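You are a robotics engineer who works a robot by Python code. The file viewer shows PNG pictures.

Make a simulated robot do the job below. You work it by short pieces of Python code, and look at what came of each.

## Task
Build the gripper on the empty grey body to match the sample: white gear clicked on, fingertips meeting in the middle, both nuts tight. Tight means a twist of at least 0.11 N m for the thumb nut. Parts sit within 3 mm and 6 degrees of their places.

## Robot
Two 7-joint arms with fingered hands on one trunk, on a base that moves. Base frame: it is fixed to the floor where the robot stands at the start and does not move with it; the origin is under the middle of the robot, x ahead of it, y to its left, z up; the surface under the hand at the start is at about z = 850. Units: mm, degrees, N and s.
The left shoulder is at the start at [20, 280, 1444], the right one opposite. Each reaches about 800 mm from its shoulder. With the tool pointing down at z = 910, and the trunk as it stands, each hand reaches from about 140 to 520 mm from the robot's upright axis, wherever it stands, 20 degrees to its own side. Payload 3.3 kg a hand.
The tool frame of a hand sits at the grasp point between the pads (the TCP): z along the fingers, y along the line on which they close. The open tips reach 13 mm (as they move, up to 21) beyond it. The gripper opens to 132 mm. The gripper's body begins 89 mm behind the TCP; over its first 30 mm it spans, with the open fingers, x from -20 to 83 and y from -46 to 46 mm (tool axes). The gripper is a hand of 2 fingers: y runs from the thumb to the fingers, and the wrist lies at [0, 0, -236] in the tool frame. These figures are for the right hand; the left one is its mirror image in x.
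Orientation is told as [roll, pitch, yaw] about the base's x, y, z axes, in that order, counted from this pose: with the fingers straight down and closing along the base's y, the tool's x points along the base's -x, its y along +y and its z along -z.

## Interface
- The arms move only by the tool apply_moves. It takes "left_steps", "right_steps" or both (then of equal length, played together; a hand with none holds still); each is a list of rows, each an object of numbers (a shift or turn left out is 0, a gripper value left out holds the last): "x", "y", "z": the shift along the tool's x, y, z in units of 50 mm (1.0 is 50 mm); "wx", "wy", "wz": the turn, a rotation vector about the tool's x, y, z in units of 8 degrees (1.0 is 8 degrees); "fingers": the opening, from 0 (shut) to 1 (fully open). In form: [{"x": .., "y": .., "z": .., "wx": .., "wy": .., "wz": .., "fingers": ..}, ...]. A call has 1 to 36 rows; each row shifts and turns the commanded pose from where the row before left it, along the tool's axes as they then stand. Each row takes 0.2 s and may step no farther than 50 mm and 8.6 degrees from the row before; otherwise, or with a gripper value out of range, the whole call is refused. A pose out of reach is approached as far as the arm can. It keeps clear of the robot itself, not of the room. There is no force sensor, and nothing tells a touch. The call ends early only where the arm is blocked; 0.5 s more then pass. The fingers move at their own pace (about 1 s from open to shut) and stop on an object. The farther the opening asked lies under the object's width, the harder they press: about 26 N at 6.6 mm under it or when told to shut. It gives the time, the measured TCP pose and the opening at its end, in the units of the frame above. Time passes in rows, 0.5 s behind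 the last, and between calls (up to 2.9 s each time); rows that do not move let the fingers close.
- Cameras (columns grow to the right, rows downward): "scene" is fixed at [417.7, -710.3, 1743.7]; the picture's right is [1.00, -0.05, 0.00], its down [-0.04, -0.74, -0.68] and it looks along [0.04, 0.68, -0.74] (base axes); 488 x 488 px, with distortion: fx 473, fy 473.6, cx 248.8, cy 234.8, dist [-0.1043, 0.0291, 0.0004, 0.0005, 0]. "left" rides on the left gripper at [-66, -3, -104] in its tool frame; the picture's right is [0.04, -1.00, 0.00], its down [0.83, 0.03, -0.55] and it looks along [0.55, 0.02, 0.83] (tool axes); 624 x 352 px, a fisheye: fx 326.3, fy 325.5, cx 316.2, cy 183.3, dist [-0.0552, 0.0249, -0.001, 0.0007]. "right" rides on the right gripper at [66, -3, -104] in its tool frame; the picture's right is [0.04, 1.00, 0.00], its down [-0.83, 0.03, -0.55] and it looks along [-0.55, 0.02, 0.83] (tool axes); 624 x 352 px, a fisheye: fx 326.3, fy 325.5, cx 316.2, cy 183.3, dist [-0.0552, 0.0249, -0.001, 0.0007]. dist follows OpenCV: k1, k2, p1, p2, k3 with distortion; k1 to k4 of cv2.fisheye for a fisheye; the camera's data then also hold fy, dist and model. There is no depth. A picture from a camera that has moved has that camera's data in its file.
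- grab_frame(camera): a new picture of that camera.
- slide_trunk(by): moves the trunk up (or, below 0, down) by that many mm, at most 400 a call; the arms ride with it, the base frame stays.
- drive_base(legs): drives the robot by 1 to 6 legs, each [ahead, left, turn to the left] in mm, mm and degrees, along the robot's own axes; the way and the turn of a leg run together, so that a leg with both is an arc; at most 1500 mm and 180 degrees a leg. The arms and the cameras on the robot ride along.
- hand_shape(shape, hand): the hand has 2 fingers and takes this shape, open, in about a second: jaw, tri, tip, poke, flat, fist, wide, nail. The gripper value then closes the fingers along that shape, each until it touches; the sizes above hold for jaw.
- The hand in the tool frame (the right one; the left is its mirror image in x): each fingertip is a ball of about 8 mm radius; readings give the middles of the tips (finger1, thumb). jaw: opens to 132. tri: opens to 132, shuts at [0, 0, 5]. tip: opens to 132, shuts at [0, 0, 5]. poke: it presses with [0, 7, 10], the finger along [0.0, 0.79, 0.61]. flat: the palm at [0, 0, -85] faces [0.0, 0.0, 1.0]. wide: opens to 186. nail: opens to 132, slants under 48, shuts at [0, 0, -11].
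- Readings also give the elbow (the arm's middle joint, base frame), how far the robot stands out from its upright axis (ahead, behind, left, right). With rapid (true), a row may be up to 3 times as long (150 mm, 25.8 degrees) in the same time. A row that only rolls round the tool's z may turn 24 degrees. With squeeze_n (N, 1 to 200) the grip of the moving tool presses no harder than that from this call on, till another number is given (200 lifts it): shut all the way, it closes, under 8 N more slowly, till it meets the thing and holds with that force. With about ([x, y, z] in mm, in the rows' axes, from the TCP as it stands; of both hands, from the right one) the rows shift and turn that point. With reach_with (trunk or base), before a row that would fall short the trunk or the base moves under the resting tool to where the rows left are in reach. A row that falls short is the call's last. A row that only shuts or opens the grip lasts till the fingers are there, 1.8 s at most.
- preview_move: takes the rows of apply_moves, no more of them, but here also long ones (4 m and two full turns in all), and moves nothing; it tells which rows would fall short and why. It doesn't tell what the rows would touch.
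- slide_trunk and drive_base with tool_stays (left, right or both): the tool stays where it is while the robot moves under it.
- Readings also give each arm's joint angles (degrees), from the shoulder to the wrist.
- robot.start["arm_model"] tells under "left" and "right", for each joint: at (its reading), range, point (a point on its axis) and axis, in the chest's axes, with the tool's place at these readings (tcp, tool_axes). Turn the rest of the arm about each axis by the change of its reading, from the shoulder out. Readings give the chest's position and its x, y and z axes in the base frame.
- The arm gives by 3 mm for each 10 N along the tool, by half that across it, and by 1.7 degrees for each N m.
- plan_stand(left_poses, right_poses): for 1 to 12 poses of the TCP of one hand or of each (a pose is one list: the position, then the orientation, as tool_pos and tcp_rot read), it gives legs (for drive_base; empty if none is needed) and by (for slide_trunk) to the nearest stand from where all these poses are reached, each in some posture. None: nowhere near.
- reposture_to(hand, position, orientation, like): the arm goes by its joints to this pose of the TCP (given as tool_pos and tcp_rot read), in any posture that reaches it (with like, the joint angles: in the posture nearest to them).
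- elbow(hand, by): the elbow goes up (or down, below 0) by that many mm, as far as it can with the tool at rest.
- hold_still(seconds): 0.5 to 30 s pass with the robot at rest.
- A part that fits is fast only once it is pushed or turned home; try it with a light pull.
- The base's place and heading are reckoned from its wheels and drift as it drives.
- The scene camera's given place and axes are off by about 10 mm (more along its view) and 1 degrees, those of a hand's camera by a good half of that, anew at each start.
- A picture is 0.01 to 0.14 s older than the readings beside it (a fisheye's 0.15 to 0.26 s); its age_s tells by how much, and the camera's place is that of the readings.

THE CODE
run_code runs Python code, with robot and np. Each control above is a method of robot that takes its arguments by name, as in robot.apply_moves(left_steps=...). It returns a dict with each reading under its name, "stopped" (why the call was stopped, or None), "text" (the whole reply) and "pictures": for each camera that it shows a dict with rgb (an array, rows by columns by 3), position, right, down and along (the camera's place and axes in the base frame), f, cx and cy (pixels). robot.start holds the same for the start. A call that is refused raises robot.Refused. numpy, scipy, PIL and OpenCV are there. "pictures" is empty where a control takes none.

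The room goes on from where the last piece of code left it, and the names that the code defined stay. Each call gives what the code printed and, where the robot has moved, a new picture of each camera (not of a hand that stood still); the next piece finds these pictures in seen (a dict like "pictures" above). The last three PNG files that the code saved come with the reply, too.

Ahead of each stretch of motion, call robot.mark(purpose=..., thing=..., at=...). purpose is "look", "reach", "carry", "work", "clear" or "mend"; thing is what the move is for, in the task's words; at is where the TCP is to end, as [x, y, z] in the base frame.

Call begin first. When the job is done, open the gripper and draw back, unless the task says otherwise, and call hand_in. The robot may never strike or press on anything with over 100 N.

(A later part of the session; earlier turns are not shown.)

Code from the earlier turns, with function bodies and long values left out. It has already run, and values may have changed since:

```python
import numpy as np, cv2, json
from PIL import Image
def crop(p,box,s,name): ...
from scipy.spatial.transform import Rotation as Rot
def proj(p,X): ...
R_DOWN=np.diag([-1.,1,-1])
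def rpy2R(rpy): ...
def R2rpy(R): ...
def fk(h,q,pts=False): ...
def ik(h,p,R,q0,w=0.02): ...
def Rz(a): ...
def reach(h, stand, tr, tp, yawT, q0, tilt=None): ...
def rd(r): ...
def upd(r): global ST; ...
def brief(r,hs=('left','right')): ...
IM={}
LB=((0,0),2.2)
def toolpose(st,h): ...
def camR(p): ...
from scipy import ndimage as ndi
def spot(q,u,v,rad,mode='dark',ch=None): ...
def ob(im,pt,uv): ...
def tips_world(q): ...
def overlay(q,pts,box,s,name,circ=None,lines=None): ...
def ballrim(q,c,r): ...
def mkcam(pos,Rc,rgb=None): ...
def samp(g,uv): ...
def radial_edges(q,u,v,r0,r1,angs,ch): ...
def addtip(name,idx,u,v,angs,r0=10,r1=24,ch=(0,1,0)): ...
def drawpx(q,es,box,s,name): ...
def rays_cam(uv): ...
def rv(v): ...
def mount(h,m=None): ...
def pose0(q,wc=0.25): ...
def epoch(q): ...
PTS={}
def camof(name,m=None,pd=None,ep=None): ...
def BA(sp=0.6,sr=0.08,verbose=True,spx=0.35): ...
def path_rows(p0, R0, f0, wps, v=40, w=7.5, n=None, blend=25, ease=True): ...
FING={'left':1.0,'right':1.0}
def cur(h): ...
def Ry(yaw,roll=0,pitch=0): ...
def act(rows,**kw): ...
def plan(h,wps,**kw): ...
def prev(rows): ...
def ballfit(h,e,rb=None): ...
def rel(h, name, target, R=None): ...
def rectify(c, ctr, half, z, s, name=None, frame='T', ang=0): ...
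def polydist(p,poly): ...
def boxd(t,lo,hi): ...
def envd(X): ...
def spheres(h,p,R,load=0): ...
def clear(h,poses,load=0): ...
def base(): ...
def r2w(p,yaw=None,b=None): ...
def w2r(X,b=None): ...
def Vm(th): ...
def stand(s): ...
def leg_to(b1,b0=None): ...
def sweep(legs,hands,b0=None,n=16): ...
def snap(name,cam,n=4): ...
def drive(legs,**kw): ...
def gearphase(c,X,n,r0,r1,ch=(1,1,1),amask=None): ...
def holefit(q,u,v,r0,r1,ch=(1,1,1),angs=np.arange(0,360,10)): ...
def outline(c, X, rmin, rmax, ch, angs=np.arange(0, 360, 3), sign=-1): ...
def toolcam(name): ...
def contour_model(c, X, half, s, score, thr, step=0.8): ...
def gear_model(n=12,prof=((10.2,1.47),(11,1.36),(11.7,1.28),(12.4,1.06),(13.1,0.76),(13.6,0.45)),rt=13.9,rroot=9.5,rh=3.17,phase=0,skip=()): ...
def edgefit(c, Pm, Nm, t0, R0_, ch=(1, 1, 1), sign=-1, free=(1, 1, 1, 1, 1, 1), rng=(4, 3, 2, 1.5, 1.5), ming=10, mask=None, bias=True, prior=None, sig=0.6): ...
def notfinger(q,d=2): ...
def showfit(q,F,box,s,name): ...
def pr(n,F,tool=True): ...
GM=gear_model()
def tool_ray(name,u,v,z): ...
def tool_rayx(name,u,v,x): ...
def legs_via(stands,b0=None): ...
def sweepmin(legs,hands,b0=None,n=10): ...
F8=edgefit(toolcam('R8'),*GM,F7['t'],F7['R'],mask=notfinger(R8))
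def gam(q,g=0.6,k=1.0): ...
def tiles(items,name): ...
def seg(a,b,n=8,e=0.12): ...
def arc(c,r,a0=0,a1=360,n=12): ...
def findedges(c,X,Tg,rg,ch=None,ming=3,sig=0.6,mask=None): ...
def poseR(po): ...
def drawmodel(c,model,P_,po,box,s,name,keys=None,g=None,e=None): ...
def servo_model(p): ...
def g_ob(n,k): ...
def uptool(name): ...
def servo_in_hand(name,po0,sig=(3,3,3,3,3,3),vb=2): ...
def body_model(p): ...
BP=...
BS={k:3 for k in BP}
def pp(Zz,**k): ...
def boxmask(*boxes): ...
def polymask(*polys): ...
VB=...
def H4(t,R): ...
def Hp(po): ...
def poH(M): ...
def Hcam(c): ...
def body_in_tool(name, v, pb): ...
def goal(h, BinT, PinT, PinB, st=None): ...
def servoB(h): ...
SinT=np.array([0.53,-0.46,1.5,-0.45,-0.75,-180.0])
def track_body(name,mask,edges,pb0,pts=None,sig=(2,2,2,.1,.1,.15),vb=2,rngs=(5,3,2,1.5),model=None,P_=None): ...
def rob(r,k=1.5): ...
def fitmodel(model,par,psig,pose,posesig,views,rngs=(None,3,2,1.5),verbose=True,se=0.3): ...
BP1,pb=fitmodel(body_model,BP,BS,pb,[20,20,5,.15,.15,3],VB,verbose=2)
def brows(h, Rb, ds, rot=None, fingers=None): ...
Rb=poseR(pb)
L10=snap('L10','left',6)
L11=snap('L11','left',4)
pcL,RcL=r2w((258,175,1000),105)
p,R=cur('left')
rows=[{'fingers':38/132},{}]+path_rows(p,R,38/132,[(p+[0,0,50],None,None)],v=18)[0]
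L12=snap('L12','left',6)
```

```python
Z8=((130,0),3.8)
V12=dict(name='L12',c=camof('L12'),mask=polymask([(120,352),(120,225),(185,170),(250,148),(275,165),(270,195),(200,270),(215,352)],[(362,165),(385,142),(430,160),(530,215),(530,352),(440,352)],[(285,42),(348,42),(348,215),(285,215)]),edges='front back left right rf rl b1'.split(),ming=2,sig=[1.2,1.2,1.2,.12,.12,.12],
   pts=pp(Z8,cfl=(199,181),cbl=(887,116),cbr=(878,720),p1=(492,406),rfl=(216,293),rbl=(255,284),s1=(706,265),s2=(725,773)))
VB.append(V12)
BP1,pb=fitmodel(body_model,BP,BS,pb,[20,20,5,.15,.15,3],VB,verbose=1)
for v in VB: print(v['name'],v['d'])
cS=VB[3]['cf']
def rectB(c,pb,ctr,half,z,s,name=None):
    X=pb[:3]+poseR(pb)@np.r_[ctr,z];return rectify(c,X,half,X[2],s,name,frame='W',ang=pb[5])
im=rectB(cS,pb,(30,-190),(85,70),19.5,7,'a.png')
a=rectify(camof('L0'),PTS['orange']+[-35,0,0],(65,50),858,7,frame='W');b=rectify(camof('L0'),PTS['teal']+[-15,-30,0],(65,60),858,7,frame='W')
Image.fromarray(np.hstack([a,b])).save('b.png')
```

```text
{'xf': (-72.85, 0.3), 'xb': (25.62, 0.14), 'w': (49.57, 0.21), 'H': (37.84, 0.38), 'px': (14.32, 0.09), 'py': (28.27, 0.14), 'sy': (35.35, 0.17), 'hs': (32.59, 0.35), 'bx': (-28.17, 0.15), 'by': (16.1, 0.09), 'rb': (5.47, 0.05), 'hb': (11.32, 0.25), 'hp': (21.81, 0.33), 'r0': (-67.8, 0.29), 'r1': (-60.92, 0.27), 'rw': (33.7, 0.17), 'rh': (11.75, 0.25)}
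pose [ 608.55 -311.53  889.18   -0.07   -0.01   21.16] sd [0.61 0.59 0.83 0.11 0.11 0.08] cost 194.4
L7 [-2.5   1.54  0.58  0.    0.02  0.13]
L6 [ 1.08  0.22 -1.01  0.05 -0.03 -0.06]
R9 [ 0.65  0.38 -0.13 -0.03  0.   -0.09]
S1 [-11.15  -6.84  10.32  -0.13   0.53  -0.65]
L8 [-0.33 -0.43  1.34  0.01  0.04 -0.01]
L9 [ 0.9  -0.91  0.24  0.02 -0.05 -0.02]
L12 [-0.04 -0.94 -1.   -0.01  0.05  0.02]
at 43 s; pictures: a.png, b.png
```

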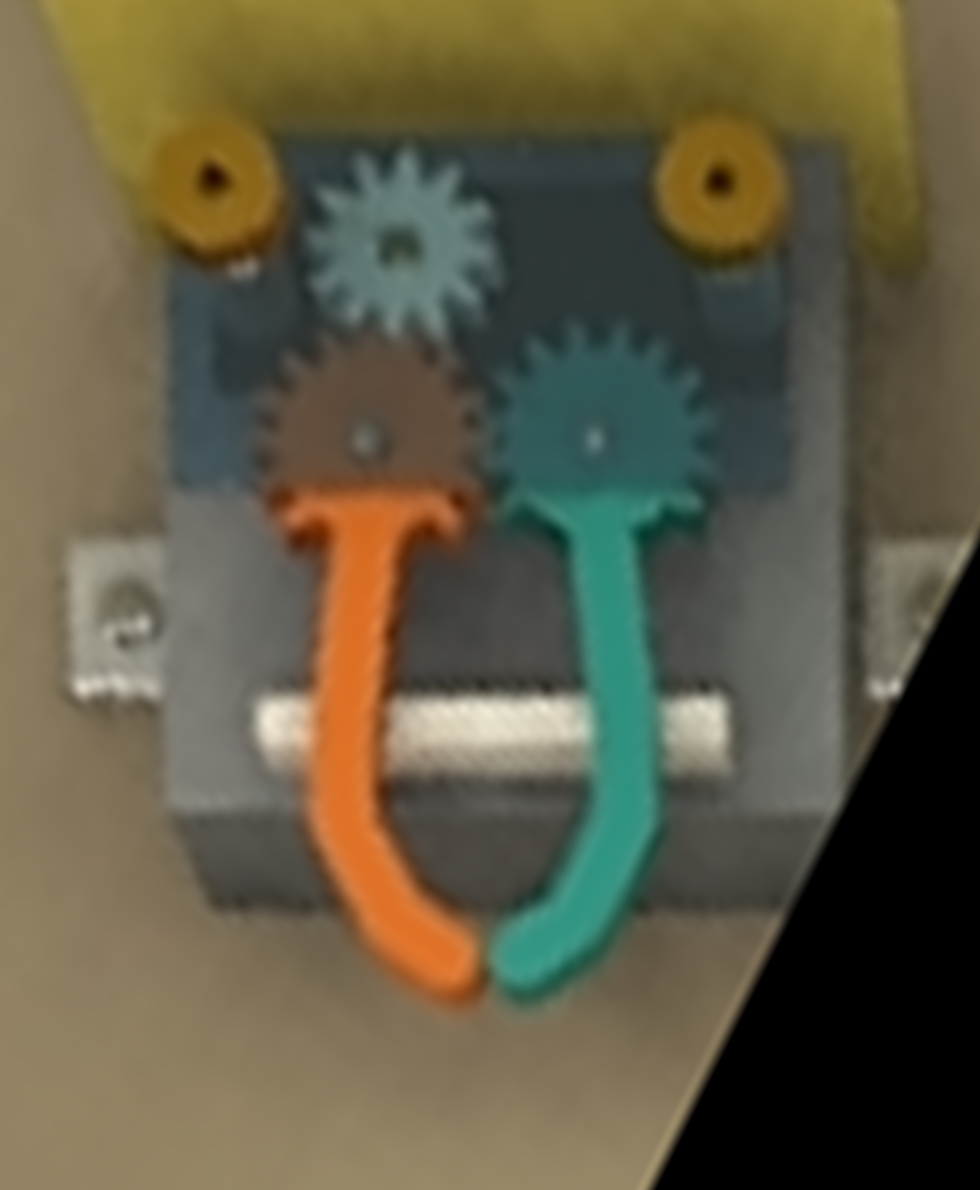

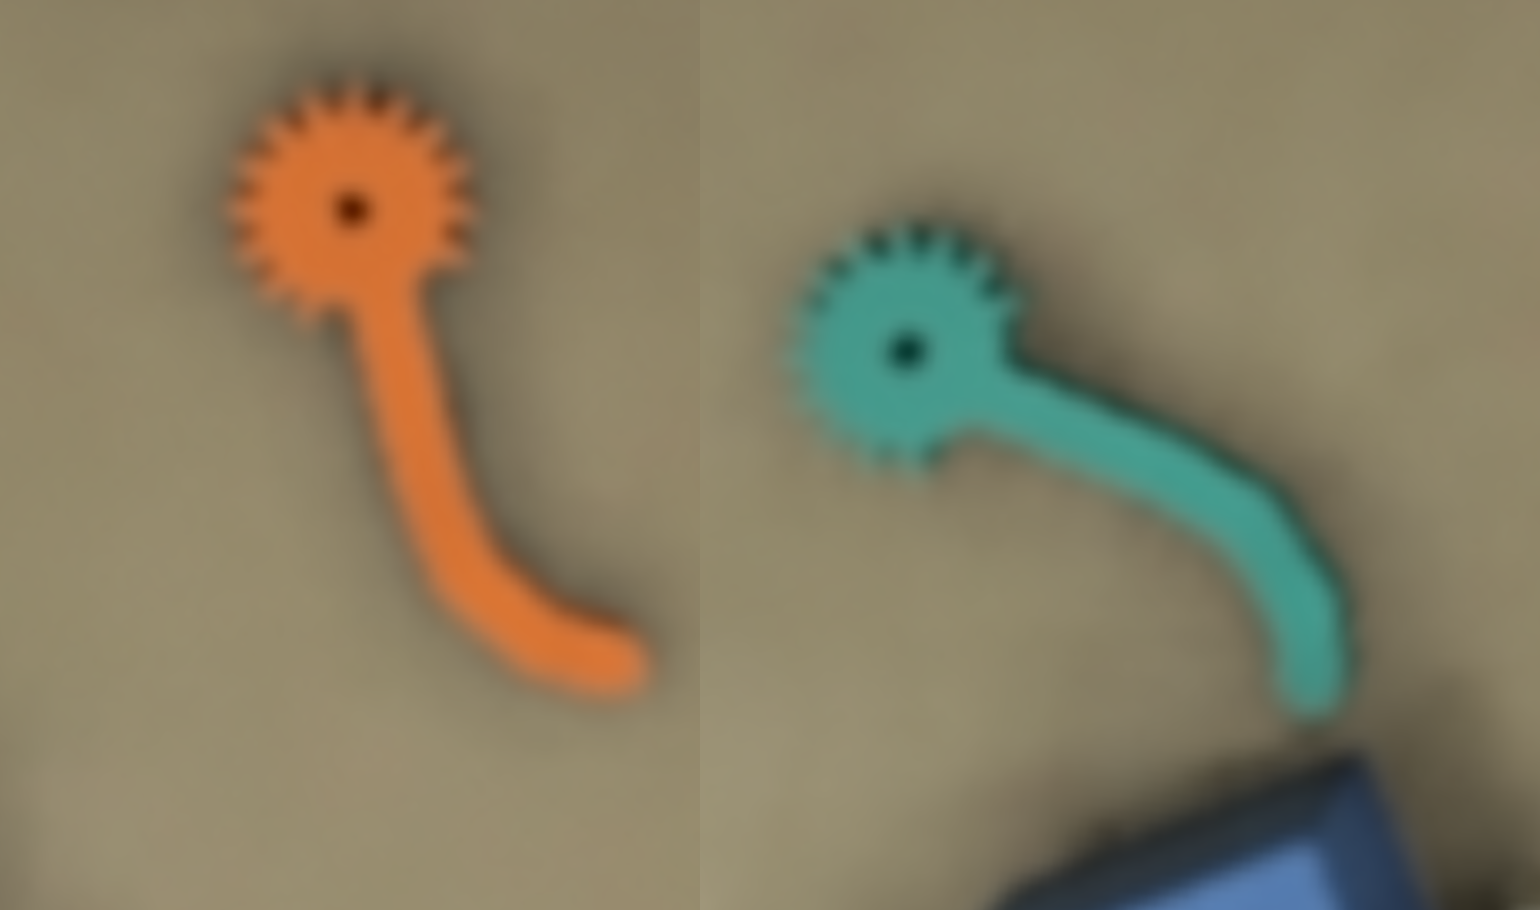

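```python
def Bpt(pb,x,y,z): return pb[:3]+poseR(pb)@np.array([x,y,z],float)
def px2B(u,v,ctr=(30,-190),half=(85,70),s=7): return ctr[0]+half[0]-(v+.5)/s,ctr[1]+half[1]-(u+.5)/s
for n,uv,N,r0,r1,ch,am in [('white',(401,248),12,10.5,13,(1,1,1),lambda a:(abs((a-pb[5]+180)%360-180)<120)),('orange',(368,440),16,15,17,(1,0,-1),lambda a:(abs((a-pb[5]-45+180)%360-180)<60)),('teal',(598,440),16,15,17,(-1,1,0),lambda a:(abs((a-pb[5]+40+180)%360-180)<60))]:
    X=Bpt(pb,*px2B(*uv),19.5);ph_=gearphase(cS,X,N,r0,r1,ch,am)-pb[5];print(n,(ph_+180/N)%(360/N)-180/N)
def finger_model(p):
    # frame: pivot at the origin, top face z=0, as mounted (tip toward -x); m=+1 orange, -1 teal
    m=p['m'];w=p['w'];K=np.array([[0,0,0],[p['x1'],m*p['y1'],0],[p['x2'],m*p['y2'],0],[p['x3'],m*p['y3'],0],[p['x4'],m*p['y4'],0]],float);cu={}
    for i in range(4):
        d=K[i+1]-K[i];L=np.linalg.norm(d);d/=L;n=np.array([-d[1],d[0],0]);a=K[i]+d*(15 if i==0 else 0)
        for s,nm in((1,'a'),(-1,'b')): cu[nm+str(i)]=seg(a+s*w*n,K[i+1]+s*w*n,8 if i<2 else 5,0.1 if i<2 else 0.25)
    an=np.degrees(np.arctan2(d[1],d[0]));cu['tip']=arc(K[4],w,an-75,an+75,8);cu['hole']=arc((0,0,0),p['rh'],n=14)
    Pm=[];Tg=[]
    for i in range(16):
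        a=p['ph']+i*22.5
        if abs((a+m*3+360)%360-180)<42: continue
        Rm=Rz(a)
        for r_,w_,sl in((14.6,1.55,.12),(15.8,1.36,.25),(17,0.86,.5)):
            for sg in(1,-1): Pm.append(Rm@[r_*p['k'],sg*(w_+p['tw']),0]);Tg.append(Rm@np.array([1,-sg*sl,0])/np.hypot(1,sl))
    cu['teeth']=(np.array(Pm),np.array(Tg))
    return dict(hole=np.zeros(3),tip=K[4]),cu
FP=dict(m=1,w=4.7,x1=-36,y1=2.5,x2=-54,y2=3,x3=-68.5,y3=-4,x4=-74.7,y4=-11.2,rh=2.7,ph=0,k=1,tw=0)
EF='a0 b0 a1 b1 a2 b2 a3 b3 tip hole teeth'.split()
cL0=camof('L0');cL2=camof('L2')
for n,m_,ch,am in(('orange',1,(1,0,-1),lambda a:abs((a-15+180)%360-180)<120),('teal',-1,(-1,1,0),lambda a:abs((a-65+180)%360-180)<120)):
    print(n,[gearphase(c,PTS[n],16,15,17,ch,am) for c in(cL0,camof('L1'),cL2)])
print(np.degrees(np.arctan2(-(1312-907),-(690-351)))%360,np.hypot(405,339)/7)
```

```text
white -4.907975827761874
orange -0.48675049912413826
teal -10.60174191786737
orange [np.float64(-1.5476600018746163), np.float64(-0.9236085292622601), np.float64(-1.0813391168878335)]
teal [np.float64(2.781526589318919), np.float64(2.625018696085405), np.float64(3.0371730779107318)]
230.06942013261246 75.45048383015236
at 43 s; pictures: none, as the robot has not moved
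```

```python
rows,poses=path_rows(*cur('left'),0,[(pcL,RcL,None)],v=45);print(clear('left',poses))
legs=legs_via([(20,-410,10)]);print(legs,sweepmin(legs,{'left':(pcL,RcL,0),'right':(*cur('right'),1)}))
r=act({'left':rows})
robot.mark(purpose='carry',thing='white gear',at=[604,-300,919])
r=drive(legs)
R10=snap('R10','right',4);crop(R10,(0,0,624,352),2.2,'a.png');
```

```text
{'poster': 116}
[[6.506331904959516, 31.320903732794267, 35.4]] {'left': 63, 'right': 120}
t 45.0 stopped None base [169.3, -405.9, -4.0] chest [175.5, -403.9, 1262.7]
left [439.2, -248.5, 998.6] [0.0, 0.2, 101.3] w 38.2 tips [[-0.3, 28.3, 5.2], [-0.6, -28.4, 5.2]] q [119.4, 20.7, -112.2, 137.5, -62.8, 9.7, 39.3] el [466.0, -68.1, 1392.2]
t 47.4 stopped None base [167.2, -372.4, 31.5] chest [173.0, -370.0, 1263.1]
left [298.2, -90.4, 996.8] [-0.2, 0.2, 136.6] w 38.2 tips [[-0.3, 28.3, 5.2], [-0.6, -28.4, 5.2]] q [119.4, 20.6, -112.2, 137.5, -62.8, 9.7, 39.4] el [218.6, 76.1, 1388.7]
right [489.8, -398.9, 990.4] [-0.1, 0.2, 46.7] w 16.2 tips [[-0.2, 12.7, 3.9], [0.2, -14.5, 3.7]] q [115.9, 24.3, -111.3, 137.5, -66.4, 8.1, 95.2] el [599.9, -551.5, 1370.5]
at 47 s; pictures: scene, right, left, a.png
```

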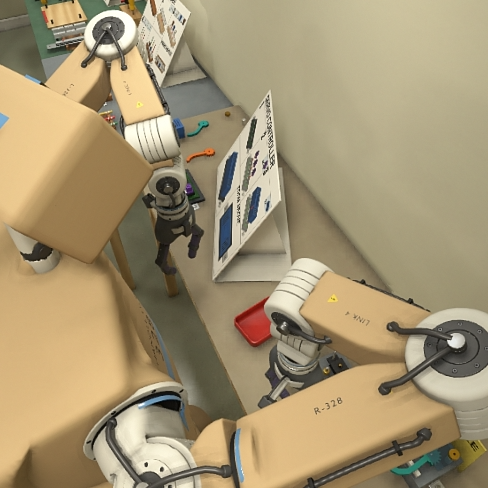

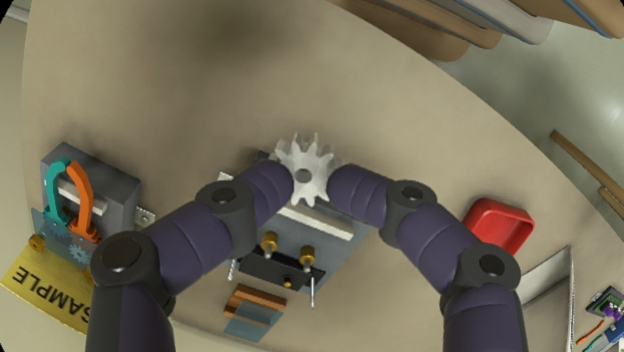

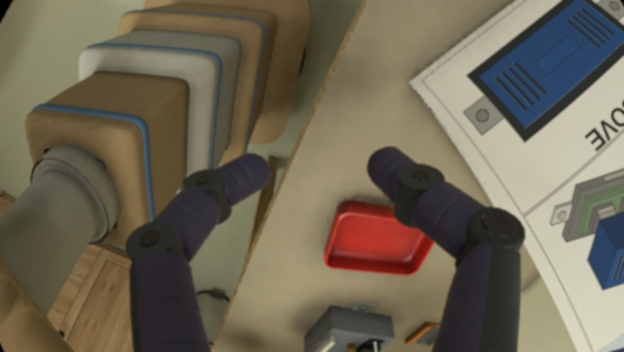

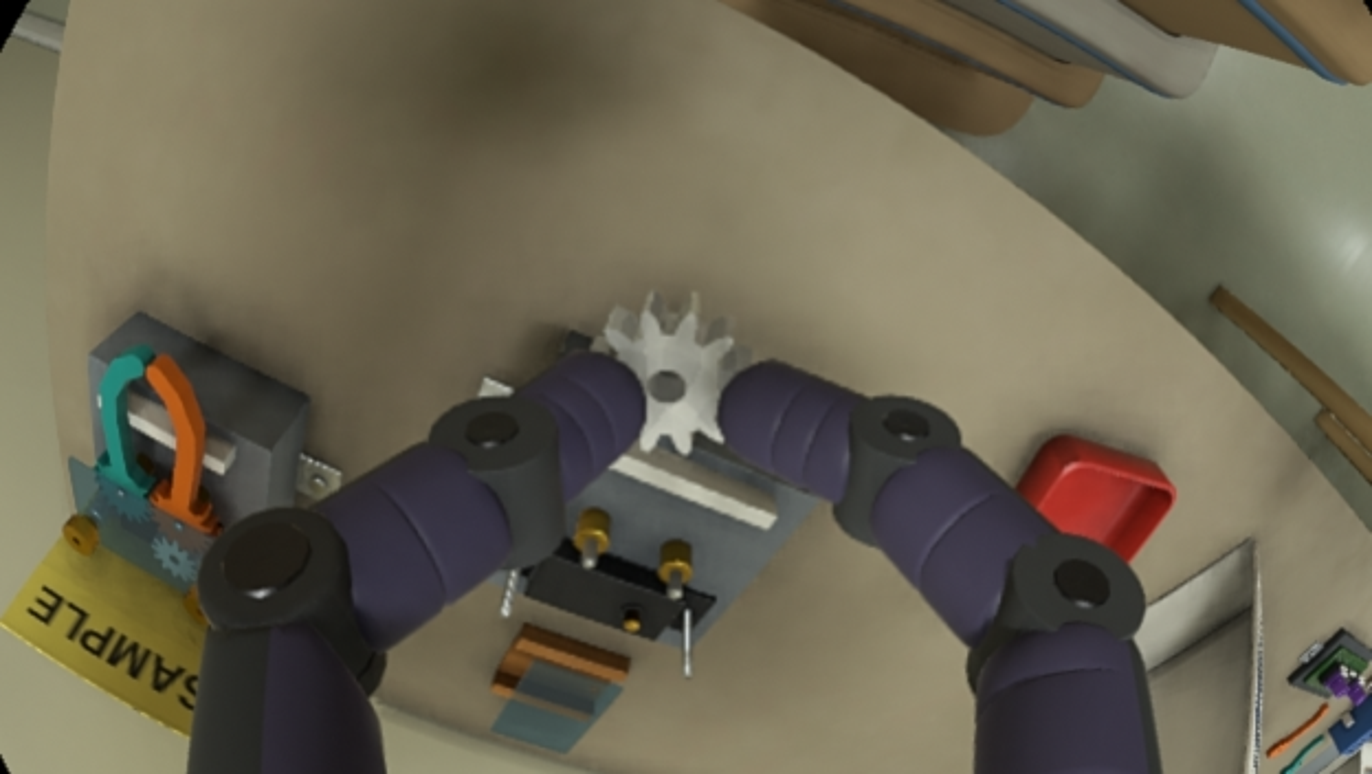

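```python
_bm=body_model
def body_model(p):
    P_,cu=_bm(p);P_['sh']=np.array([p['shx'],p['shy'],p['shz']]);P_['shb']=np.array([p['shx'],p['shy'],11.8])
    for k in('s1','s2'):
        for s,nm in((1,'a'),(-1,'b')): pass
    return P_,cu
BP1.update(shx=0.0,shy=12.1,shz=19.3)
RFING=[[(84,352),(86,245),(195,185),(265,155),(297,170),(330,170),(350,158),(432,183),(522,255),(530,352),(438,352),(436,300),(378,243),(330,208),(292,208),(255,250),(180,300),(178,352)]]
GEARM=[[(270,125),(345,125),(345,210),(270,210)]]
def locate(name,pts,mask=None,edges='',pb0=None,sig=(30,30,10,.15,.15,3),vb=2,rngs=None,P_=None,ming=2.5):
    c=camof(name);v=dict(name=name,c=c,mask=mask,edges=edges.split(),pts=pts,sig=[1e-3]*6,ming=ming)
    _,po=fitmodel(body_model,P_ or BP1,{},pb if pb0 is None else pb0,sig,[v],rngs=rngs or ((None,3,2,1.5) if pts else (4,3,2,1.5)),verbose=vb)
    return po,body_in_tool(name,v,po),v
pb0=pb.copy();pb0[3:5]=0
pbR,BinT,v=locate('R10',pp(LB,s1=(688,672),s2=(506,610),p1=(675,593),p2=(590,561),sh=(632,624),rbl=(768,529),rfl=(777,518)),polymask(*RFING,*GEARM),'left rb',pb0)
def up(F): return H4(R_DOWN@F['t'],R_DOWN@F['R'])
F10=edgefit(toolcam('R10'),*GM,F8['t'],F8['R'],mask=notfinger(R10));pr('R10',F10)
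GinT=up(F10);print(poH(GinT))
def gearB(h,dx=0,dy=0,yaw=-4.5): return H4([BP1['shx']+dx,BP1['shy']+dy,h],Rz(yaw))
for k in range(12):
    p2,R2_=goal('right',BinT,GinT,gearB(70,yaw=-4.5+30*k));print(k,p2,R2rpy(R2_)-[0,0,pbR[5]])
```

```text
R10 [-0.  0.  0. -0. -0.  0.] {'.s1': [-0.5, 0.1], '.s2': [0.2, 0.6], '.p1': [0.4, -0.2], '.p2': [0.3, 0.2], '.sh': [0.0, 1.3], '.rbl': [-0.5, 0.5], '.rfl': [0.3, -0.5], 'left': (9, -0.09), 'rb': (8, -0.01)}
pose [ 609.02 -311.74  888.99    0.09    0.06   20.83] sd [0.39 0.48 0.59 0.13 0.15 0.24] cost 6.8
R10 t [-0.01 -3.55 10.4 ] eul [-5.57  1.14 14.98] sd [0.2  0.02 0.32 0.43 0.29 0.1 ] n 108 rms 0.25 bias 0.26
[   0.01   -3.55  -10.4    -5.57    1.14 -165.02]
0 [ 604.86 -305.01  969.14] [  -5.7    -0.39 -199.51]
1 [ 607.12 -304.31  969.13] [  -5.72   -0.37 -169.51]
2 [ 608.72 -302.58  969.13] [  -5.73   -0.34 -139.51]
3 [ 609.25 -300.28  969.13] [  -5.73   -0.31 -109.51]
4 [ 608.55 -298.02  969.13] [ -5.7   -0.29 -79.51]
5 [ 606.81 -296.41  969.14] [ -5.68  -0.28 -49.51]
6 [ 604.51 -295.89  969.14] [ -5.64  -0.28 -19.51]
7 [ 602.25 -296.59  969.14] [-5.62 -0.3  10.49]
8 [ 600.65 -298.32  969.14] [-5.61 -0.33 40.49]
9 [ 600.12 -300.62  969.14] [-5.62 -0.36 70.49]
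10 [ 600.82 -302.88  969.14] [ -5.64  -0.39 100.49]
11 [ 602.55 -304.49  969.14] [ -5.67  -0.4  130.49]
at 47 s; pictures: none, as the robot has not moved
```

```python
GinT=Hp(np.array([0.2,-3.48,-10.8,-5.05,1.25,-165.0]))
GY=-4.5+240
p2,R2_=goal('right',BinT,GinT,gearB(70,yaw=GY))
rows,poses=path_rows(*cur('right'),0,[(p2,R2_,None)],v=36);print(len(rows),clear('right',poses,0))
if prev({'right':rows}):
    r=act({'right':rows})
    R11=snap('R11','right',6);crop(gam(R11,0.8,1.1),(130,0,500,260),3.7,'a.png')
```

```text
6 {'sign': 114}
every row is in reach
right fingertips at the last pose, as now bent (base frame): [[590.0, -293.0, 963.0], [614.0, -305.0, 966.0]]
t 49.1 stopped None base [167.2, -372.5, 31.4] chest [173.2, -368.9, 1262.8]
right [598.8, -297.7, 968.9] [-5.1, -0.1, 61.3] w 15.7 tips [[-0.2, 12.7, 3.9], [0.2, -14.5, 3.7]] q [110.9, 9.6, -119.6, 94.7, -66.7, 14.7, 52.9] el [582.5, -478.3, 1350.3]
at 49 s; pictures: scene, right, a.png
```

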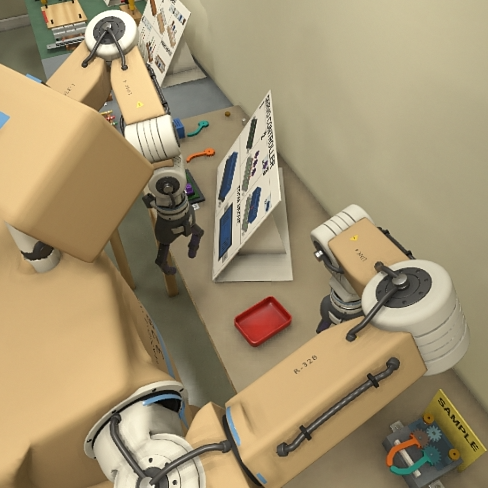

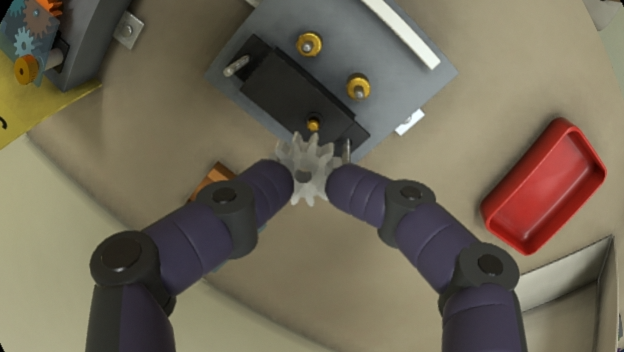

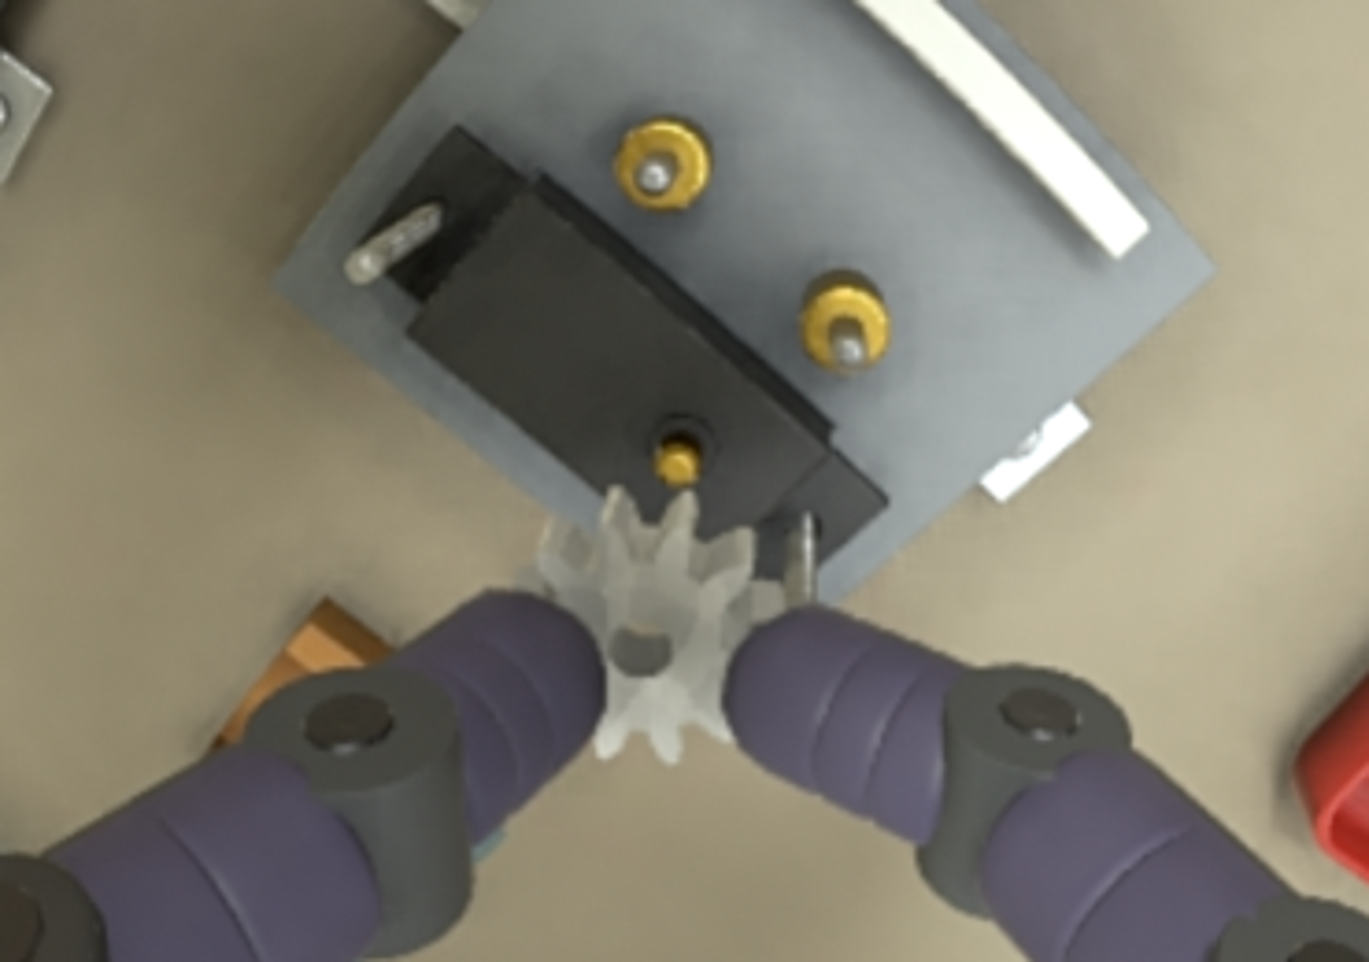

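```python
def body_model(p):
    P_,cu=_bm(p)
    Rs=Rz(p['vy']);o=np.array([p['vx'],p['vyy'],0]);V_=lambda x,y,z:o+Rs@np.array([x,y,z],float)
    a,b,ta,tb,vt,tt=p['a'],p['b'],p['ta'],p['tb'],p['vt'],p['tt']
    P_.update(sh=V_(0,p['shy'],p['shz']),shb=V_(0,p['shy'],vt+0.8),vfl=V_(-b,a,vt),vfr=V_(-b,-a,vt),vbl=V_(b,a,vt),vbr=V_(b,-a,vt),tfl=V_(-tb,ta,tt),tbl=V_(tb,ta,tt),tfr=V_(-tb,-ta,tt),tbr=V_(tb,-ta,tt))
    S_=lambda a,b,n=8:seg(P_[a],P_[b],n,0.1)
    cu.update(vb=S_('vbl','vbr'),vf=S_('vfl','vfr'),vr=S_('vfr','vbr',5),vl=S_('vfl','vbl',5),tl=S_('tfl','tbl',5),tr=S_('tfr','tbr',5))
    return P_,cu
BP1.update(vy=0.,vx=0.,vyy=0.,a=27.3,b=13.7,ta=41.7,tb=11.9,vt=11.,tt=3.,shy=12.1,shz=19.3)
BS.update(vy=0.5,vx=.5,vyy=.6,a=.3,b=.2,ta=.3,tb=.2,vt=.5,tt=.4,shy=.6,shz=1)
BPp=dict(BP1);BPp['sy']=35.3
Z11=((130,0),3.7)
V11=dict(name='R11',c=camof('R11'),mask=polymask(*RFING,*GEARM),edges='front back left right rf rb rl b1 b2 vb'.split(),ming=2.5,sig=[3,3,1.2,.15,.15,.4],
  pts=pp(Z11,cfl=(1218,268),cbr=(271,284),p1=(847,350),p2=(654,176),b1=(846,326),b2=(663,166),s2=(362,266),sh=(677,463),shb=(681,441),rfl=(1148,230),rbl=(1117,259),vbr=(408,331),tfl=(888,503)))
V10=dict(name='R10',c=camof('R10'),mask=polymask(*RFING,*GEARM),edges='left rb'.split(),sig=[3,3,1.2,.15,.15,.4],pts=pp(LB,s1=(688,672),s2=(506,610),p1=(675,593),p2=(590,561),sh=(632,624),rbl=(768,529),rfl=(777,518)))
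V12['pts'].update(pp(Z8,sh=(710,411),vfl=(604,288),vbl=(806,282),vfr=(627,646),vbr=(810,638),tfr=(648,697),tbr=(795,692)))
VB+=[V10,V11]
BP1,pb=fitmodel(body_model,BPp,BS,pb,[20,20,5,.15,.15,3],VB,verbose=2)
drawmodel(V11['cf'],body_model,BP1,pb,(190,0,470,190),4.8,'a.png',g=(0.8,1.1));
BinT=body_in_tool('R11',V11,pb);M=np.linalg.inv(BinT)@GinT;SH=body_model(BP1)[0]['sh'];print('gear in body',poH(M),'shaft',SH)
```

```text
{'xf': (-72.92, 0.25), 'xb': (25.71, 0.13), 'w': (49.68, 0.17), 'H': (39.17, 0.34), 'px': (14.36, 0.08), 'py': (28.35, 0.13), 'sy': (35.47, 0.14), 'hs': (32.47, 0.27), 'bx': (-28.2, 0.13), 'by': (16.11, 0.07), 'rb': (5.54, 0.04), 'hb': (11.37, 0.19), 'hp': (21.7, 0.25), 'r0': (-67.95, 0.24), 'r1': (-61.2, 0.22), 'rw': (33.82, 0.13), 'rh': (11.81, 0.19), 'shy': (11.76, 0.2), 'shz': (17.76, 0.38), 'vy': (-0.19, 0.17), 'vx': (-0.29, 0.12), 'vyy': (0.33, 0.14), 'a': (27.52, 0.15), 'b': (13.68, 0.12), 'ta': (41.61, 0.22), 'tb': (11.91, 0.14), 'vt': (10.46, 0.31), 'tt': (2.98, 0.34)}
L7 [-2.48  1.65  0.89  0.   -0.01  0.12] {'.pfl': [-0.2, -0.1], '.pbl': [0.2, -0.3], '.pbr': [0.1, -0.1], '.pfr': [-0.4, 0.1], '.cbr': [-0.1, 0.5], '.s1': [-0.4, -0.0], '.s2': [1.4, -0.3], '.s2b': [1.0, 0.3], '.p1': [-0.2, -0.0], '.b1': [-0.5, -0.0], '.p2': [-0.2, -0.4], '.b2': [-0.6, 0.2], '.rfl': [0.8, -0.3], '.rbl': [-0.7, 0.2], 'front': (3, -0.03), 'back': (7, 0.08), 'right': (2, -0.14), 'pf': (10, 0.04), 'pb': (10, 0.01), 'pl': (5, 0.09), 'pr': (6, 0.31), 'rf': (3, 0.76), 'rb': (3, -0.14), 'rl': (3, 0.3), 'b1': (12, 0.68), 'b2': (5, 0.91)}
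L6 [ 0.82  0.52 -0.7   0.03  0.   -0.02] {'.cbl': [0.5, 0.0], '.dbl': [-0.0, -0.3], '.cfr': [-0.1, 0.9], '.rfr': [0.1, -0.7], '.rbr': [-0.0, -0.6], '.p2': [0.2, 0.2], 'left': (2, 0.16), 'dl': (3, -0.6), 'vbl': (4, 0.09), 'right': (6, 0.23), 'vfr': (4, 0.25), 'rf': (5, 0.32), 'rb': (4, -0.18)}
R9 [ 0.51 -0.05  0.03 -0.07  0.   -0.08] {'.cfl': [0.5, 0.2], '.dfl': [-0.1, -0.1], '.s1': [-0.1, -0.0], '.rfl': [-0.3, -0.2], '.b1': [0.7, -0.0], 'front': (6, 0.18), 'df': (3, 0.09), 'vfl': (4, -0.18), 'left': (9, -0.15)}
S1 [-10.38  -6.16  14.81  -0.29   0.6   -0.63] {'.cfl': [-0.3, -0.6], '.cbl': [0.0, -0.2], '.cbr': [0.2, -0.4], '.cfr': [-0.0, -0.3], '.dfr': [-0.2, 0.6], '.pfl': [-0.2, 0.1], '.pbl': [0.2, 0.3], '.pfr': [-0.7, 0.2], '.s1': [0.1, -0.1], '.s2': [-0.2, 0.0], '.s2b': [0.6, -0.3], '.p1': [-0.1, 0.3], '.p2': [-0.1, 0.0], '.b1': [0.1, -0.3], '.b2': [0.1, 0.0], '.rfl': [0.1, 0.0], '.rbl': [-0.2, 0.3], '.rfr': [-0.1, -0.3], '.rbr': [-0.1, 0.1], 'front': (10, 0.01), 'back': (10, 0.09), 'left': (9, 0.06), 'right': (10, -0.07), 'df': (10, 0.02), 'dr': (10, 0.09), 'pf': (10, 0.01), 'pb': (10, -0.1), 'pl': (6, -0.13), 'pr': (6, -0.09)}
L8 [-0.12 -0.29  1.52  0.02  0.03 -0.02] {'.cfl': [-1.9, -1.0], '.cbl': [0.2, 0.4], '.p1': [0.4, -0.0], '.rfl': [-0.8, -0.2], '.rbl': [-0.3, 0.4], '.s1b': [-0.5, -0.2], 'front': (8, 0.53), 'back': (2, -0.11), 'left': (9, -0.03), 'right': (0, None), 'rf': (9, -0.02), 'rl': (3, -0.01), 'b1': (11, -0.24), 'b2': (2, -0.01)}
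L9 [ 1.12 -0.73  0.39  0.02 -0.06 -0.02] {'.cfl': [-1.0, -0.3], '.cbl': [-0.2, 1.3], '.p1': [0.1, 0.1], '.rfl': [-0.3, -0.2], '.rbl': [0.2, 0.2], '.s1b': [-0.5, -0.4], 'front': (8, 0.92), 'back': (3, 0.26), 'left': (10, -0.05), 'right': (0, None), 'rf': (8, -0.23), 'rl': (3, 0.23), 'b1': (10, -0.42)}
L12 [ 0.13 -0.84 -0.83  0.01  0.02  0.02] {'.cfl': [-0.8, -1.0], '.cbl': [-0.4, 0.1], '.cbr': [-0.1, 0.0], '.p1': [-0.1, -0.0], '.rfl': [-0.7, -0.1], '.rbl': [0.6, 0.6], '.s1': [-0.3, 0.0], '.s2': [0.6, -0.3], '.sh': [-0.1, 0.3], '.vfl': [-0.7, 0.7], '.vbl': [0.3, 0.0], '.vfr': [0.4, -0.1], '.vbr': [-0.1, 0.1], '.tfr': [-0.1, 0.0], '.tbr': [-0.1, -0.2], 'front': (8, 0.05), 'back': (9, 0.11), 'left': (10, 0.05), 'right': (1, -0.19), 'rf': (8, 0.05), 'rl': (3, 0.41), 'b1': (12, -0.32)}
R10 [-0.14 -0.34 -0.02 -0.07 -0.06  0.22] {'.s1': [-0.4, 0.2], '.s2': [0.0, 0.8], '.p1': [0.3, -0.2], '.p2': [0.1, 0.3], '.sh': [0.2, -0.1], '.rbl': [-0.4, 0.5], '.rfl': [0.3, -0.4], 'left': (9, -0.1), 'rb': (8, 0.0)}
R11 [-0.89 -1.01 -1.33  0.01  0.16 -0.51] {'.cfl': [0.2, 0.3], '.cbr': [-0.9, -0.0], '.p1': [0.3, 0.2], '.p2': [-0.1, 0.2], '.b1': [-0.4, 0.5], '.b2': [-0.2, -0.4], '.s2': [0.3, -0.2], '.sh': [-0.2, 0.3], '.shb': [-0.2, 1.4], '.rfl': [0.5, -0.7], '.rbl': [-0.8, 0.1], '.vbr': [-0.8, 0.7], '.tfl': [0.2, 0.2], 'front': (5, -0.68), 'back': (5, -0.29), 'left': (8, 0.02), 'right': (5, 0.11), 'rf': (6, 0.2), 'rb': (7, 0.08), 'rl': (3, -0.17), 'b1': (9, -0.06), 'b2': (12, 0.26), 'vb': (4, -0.32)}
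pose [ 608.86 -311.52  888.98   -0.08   -0.02   21.15] sd [0.58 0.55 0.71 0.09 0.1  0.07] cost 190.1
gear in body [  -2.34   11.77   67.76   -0.38    0.01 -125.3 ] shaft [-0.25 12.09 17.76]
at 49 s; pictures: a.png
```

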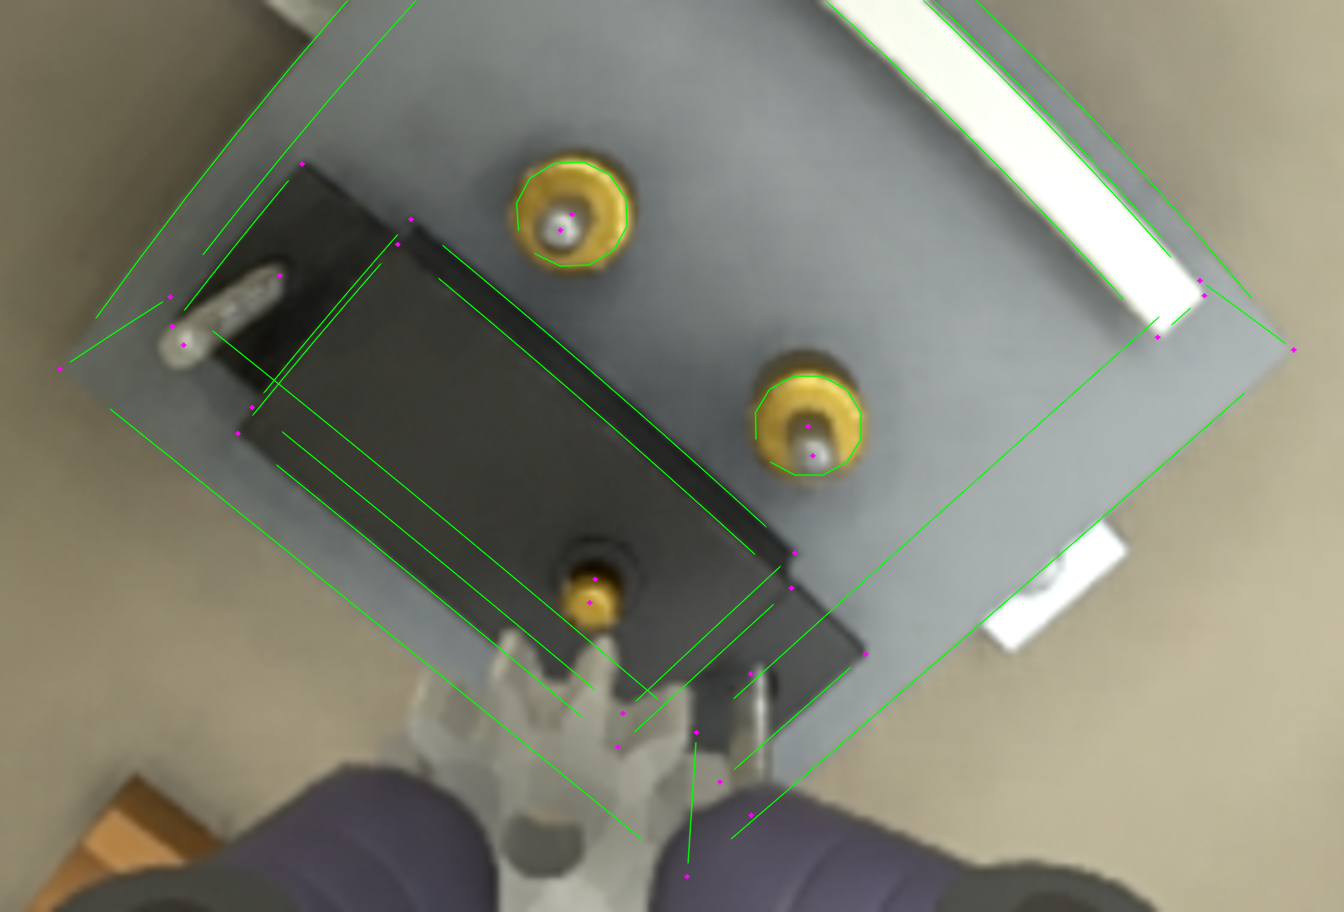

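```python
def gearB(h,dx=0,dy=0,yaw=GY): return H4([SH[0]+dx,SH[1]+dy,h],Rz(yaw))
p1,R1=goal('right',BinT,GinT,gearB(50));p2,R2_=goal('right',BinT,GinT,gearB(31))
rows=plan('right',[(p1,R1,None),(p2,R2_,None)],v=12,blend=6)
r=act({'right':rows})
R12=snap('R12','right',6)
def predictB(BinT_old,rows):
    M=np.eye(4)
    for r_ in rows: M=M@H4(np.array([r_.get(k,0) for k in 'xyz'])*50,rv(np.array([r_.get(k,0) for k in('wx','wy','wz')])*8))
    D=H4([0,0,0],R_DOWN);return np.linalg.inv(D@M@D)@BinT_old
def track(name,BinT0,mask,edges,pts=None,sig=(1.5,1.5,1.5,.2,.2,.4),vb=2,ming=2.5,rngs=None):
    # body pose in the flipped tool frame, starting from the predicted one
    v=dict(name=name,c=uptool(name),mask=mask,edges=edges.split(),pts=pts,sig=[1e-3]*6,ming=ming)
    _,po=fitmodel(body_model,BP1,{},poH(BinT0),sig,[v],rngs=rngs or ((None,3,2,1.5) if pts else (5,3,2,1.5)),verbose=vb);v['po']=po
    return Hp(po),v
B0=predictB(BinT,rows);print('pred',poH(B0))
BinT,v=track('R12',B0,polymask(*RFING,*GEARM),'front back left right rf rb rl b1 b2 vb')
print('gear in body',poH(np.linalg.inv(BinT)@GinT),'shaft',SH)
drawmodel(v['cf'],body_model,BP1,v['po'],(150,0,520,230),3.7,'a.png',g=(0.8,1.1));
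F12=edgefit(toolcam('R12'),*GM,F10['t'],F10['R'],mask=notfinger(R12));pr('R12',F12)
```

```text
t 50.4 stopped None base [167.2, -372.5, 31.4] chest [173.3, -369.0, 1262.8]
right [603.1, -296.3, 931.6] [-5.6, -0.2, 61.8] w 15.3 tips [[-0.2, 12.7, 3.9], [0.2, -14.5, 3.7]] q [106.0, 8.6, -121.7, 92.4, -64.3, 10.2, 51.9] el [584.8, -471.1, 1327.9]
pred [ -7.51 -10.   -42.51   3.9    3.45 -40.33]
R12 [ 0.  0. -0. -0.  0. -0.] {'front': (4, 0.21), 'back': (0, None), 'left': (2, -0.6), 'right': (4, -0.38), 'rf': (0, None), 'rb': (4, 0.16), 'rl': (2, 1.12), 'b1': (6, 0.71), 'b2': (5, -0.24), 'vb': (4, -0.05)}
pose [ -9.04 -10.2  -42.33   4.14   3.4  -39.44] sd [0.08 0.08 0.17 0.17 0.17 0.13] cost 26.4
gear in body [   0.99   13.31   30.77    0.12   -0.15 -125.39] shaft [-0.25 12.09 17.76]
R12 t [ 0.29 -3.58 10.15] eul [-5.43  1.13 14.93] sd [0.28 0.02 0.44 0.61 0.36 0.11] n 80 rms 0.25 bias 0.16
at 50 s; pictures: scene, right, a.png
```

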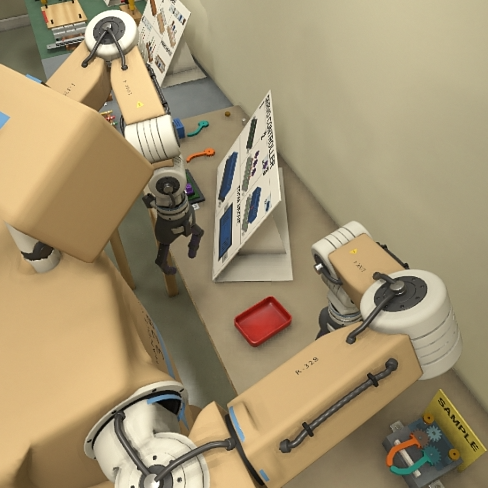

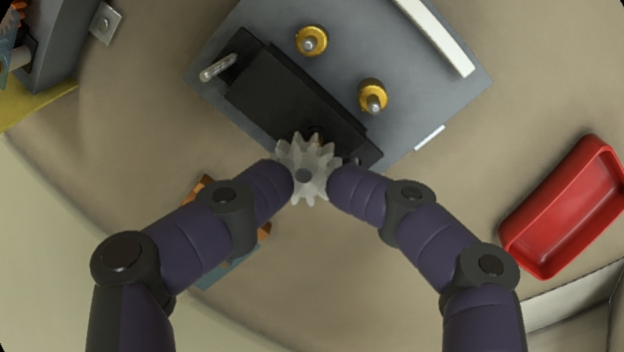

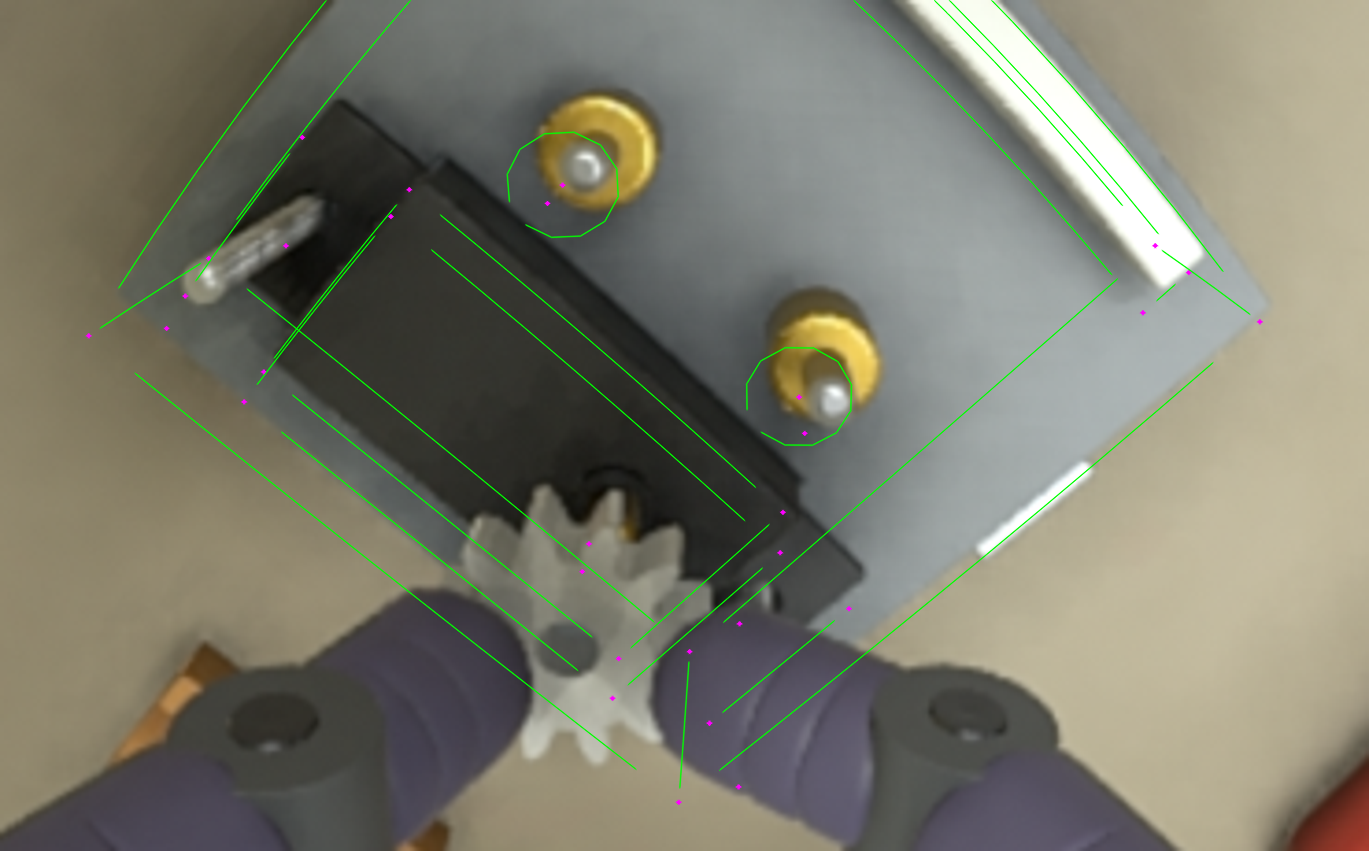

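```python
def coarse(c,X,Tg,mask,rng=(7,7,4),step=0.7):
    gs=[ndi.gaussian_filter(np.asarray(c['rgb'],float)[...,k],1.0) for k in range(3)]
    gx=[ndi.sobel(g,1)/8 for g in gs];gy=[ndi.sobel(g,0)/8 for g in gs]
    uv=proj(c,X);tu=proj(c,X+0.2*Tg)-uv;nu=np.c_[tu[:,1],-tu[:,0]];nu/=np.linalg.norm(nu,axis=1)[:,None]
    J=np.stack([proj(c,X+e)-uv for e in np.eye(3)],-1)
    D=np.stack(np.meshgrid(*[np.arange(-r,r+.01,step if i<2 else 1.3) for i,r in enumerate(rng)],indexing='ij'),-1).reshape(-1,3)
    U=uv[None]+np.einsum('nij,mj->mni',J,D)
    ok=(U[...,0]>2)&(U[...,0]<620)&(U[...,1]>2)&(U[...,1]<349)
    if mask is not None: ok&=mask(U.reshape(-1,2)).reshape(ok.shape)
    s=np.sqrt(sum((samp(a,U)*nu[:,0]+samp(b,U)*nu[:,1])**2 for a,b in zip(gx,gy))/3)
    sc=(np.sqrt(np.minimum(s,20))*ok).sum(1)/np.maximum(ok.sum(1),0.7*ok.sum(1).max())
    return D[sc.argmax()]
def track(name,BinT0,mask,edges,pts=None,sig=(2,2,2,.25,.25,.6),vb=2,ming=2.5,rngs=None,rng=(7,7,4)):
    c=uptool(name);po0=poH(BinT0)
    # roll and pitch from the reading: the body is level
    Ru=toolpose(IM[name]['st'],IM[name]['cam'])[1]@R_DOWN;Rb_=BinT0[:3,:3];z=Ru.T@[0,0,1.]
    Rb_=Rot.from_rotvec(np.cross(Rb_[:,2],z)).as_matrix()@Rb_;po0=poH(H4(po0[:3],Rb_))
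    cu=body_model(BP1)[1];X=np.vstack([cu[k][0] for k in edges.split()])@Rb_.T+po0[:3];Tg=np.vstack([cu[k][1] for k in edges.split()])@Rb_.T
    if not pts: po0[:3]+=coarse(c,X,Tg,mask,rng)
    v=dict(name=name,c=c,mask=mask,edges=edges.split(),pts=pts,sig=[1e-3]*6,ming=ming)
    _,po=fitmodel(body_model,BP1,{},po0,sig,[v],rngs=rngs or ((None,3,2,1.5) if pts else (3,2,1.5,1.5)),verbose=vb);v['po']=po
    return Hp(po),v
BinT,v=track('R12',B0,polymask(*RFING,*GEARM),'front back left right rf rb rl b1 b2 vb pf tr')
print('gear in body',poH(np.linalg.inv(BinT)@GinT),'shaft',SH)
drawmodel(v['cf'],body_model,BP1,v['po'],(150,0,520,230),3.7,'a.png',g=(0.8,1.1));
```

```text
R12 [ 0.  0.  0.  0. -0.  0.] {'front': (4, -0.45), 'back': (6, -0.05), 'left': (7, -0.0), 'right': (5, -0.12), 'rf': (5, -0.21), 'rb': (6, 0.14), 'rl': (3, -0.11), 'b1': (11, -0.42), 'b2': (10, 0.09), 'vb': (4, -0.26), 'pf': (10, 0.74), 'tr': (5, 0.37)}
pose [-12.44  -7.51 -45.56   3.86   3.87 -40.49] sd [0.05 0.05 0.1  0.15 0.14 0.09] cost 32.2
gear in body [   4.64   13.61   34.31    0.33    0.25 -124.31] shaft [-0.25 12.09 17.76]
at 50 s; pictures: a.png
```

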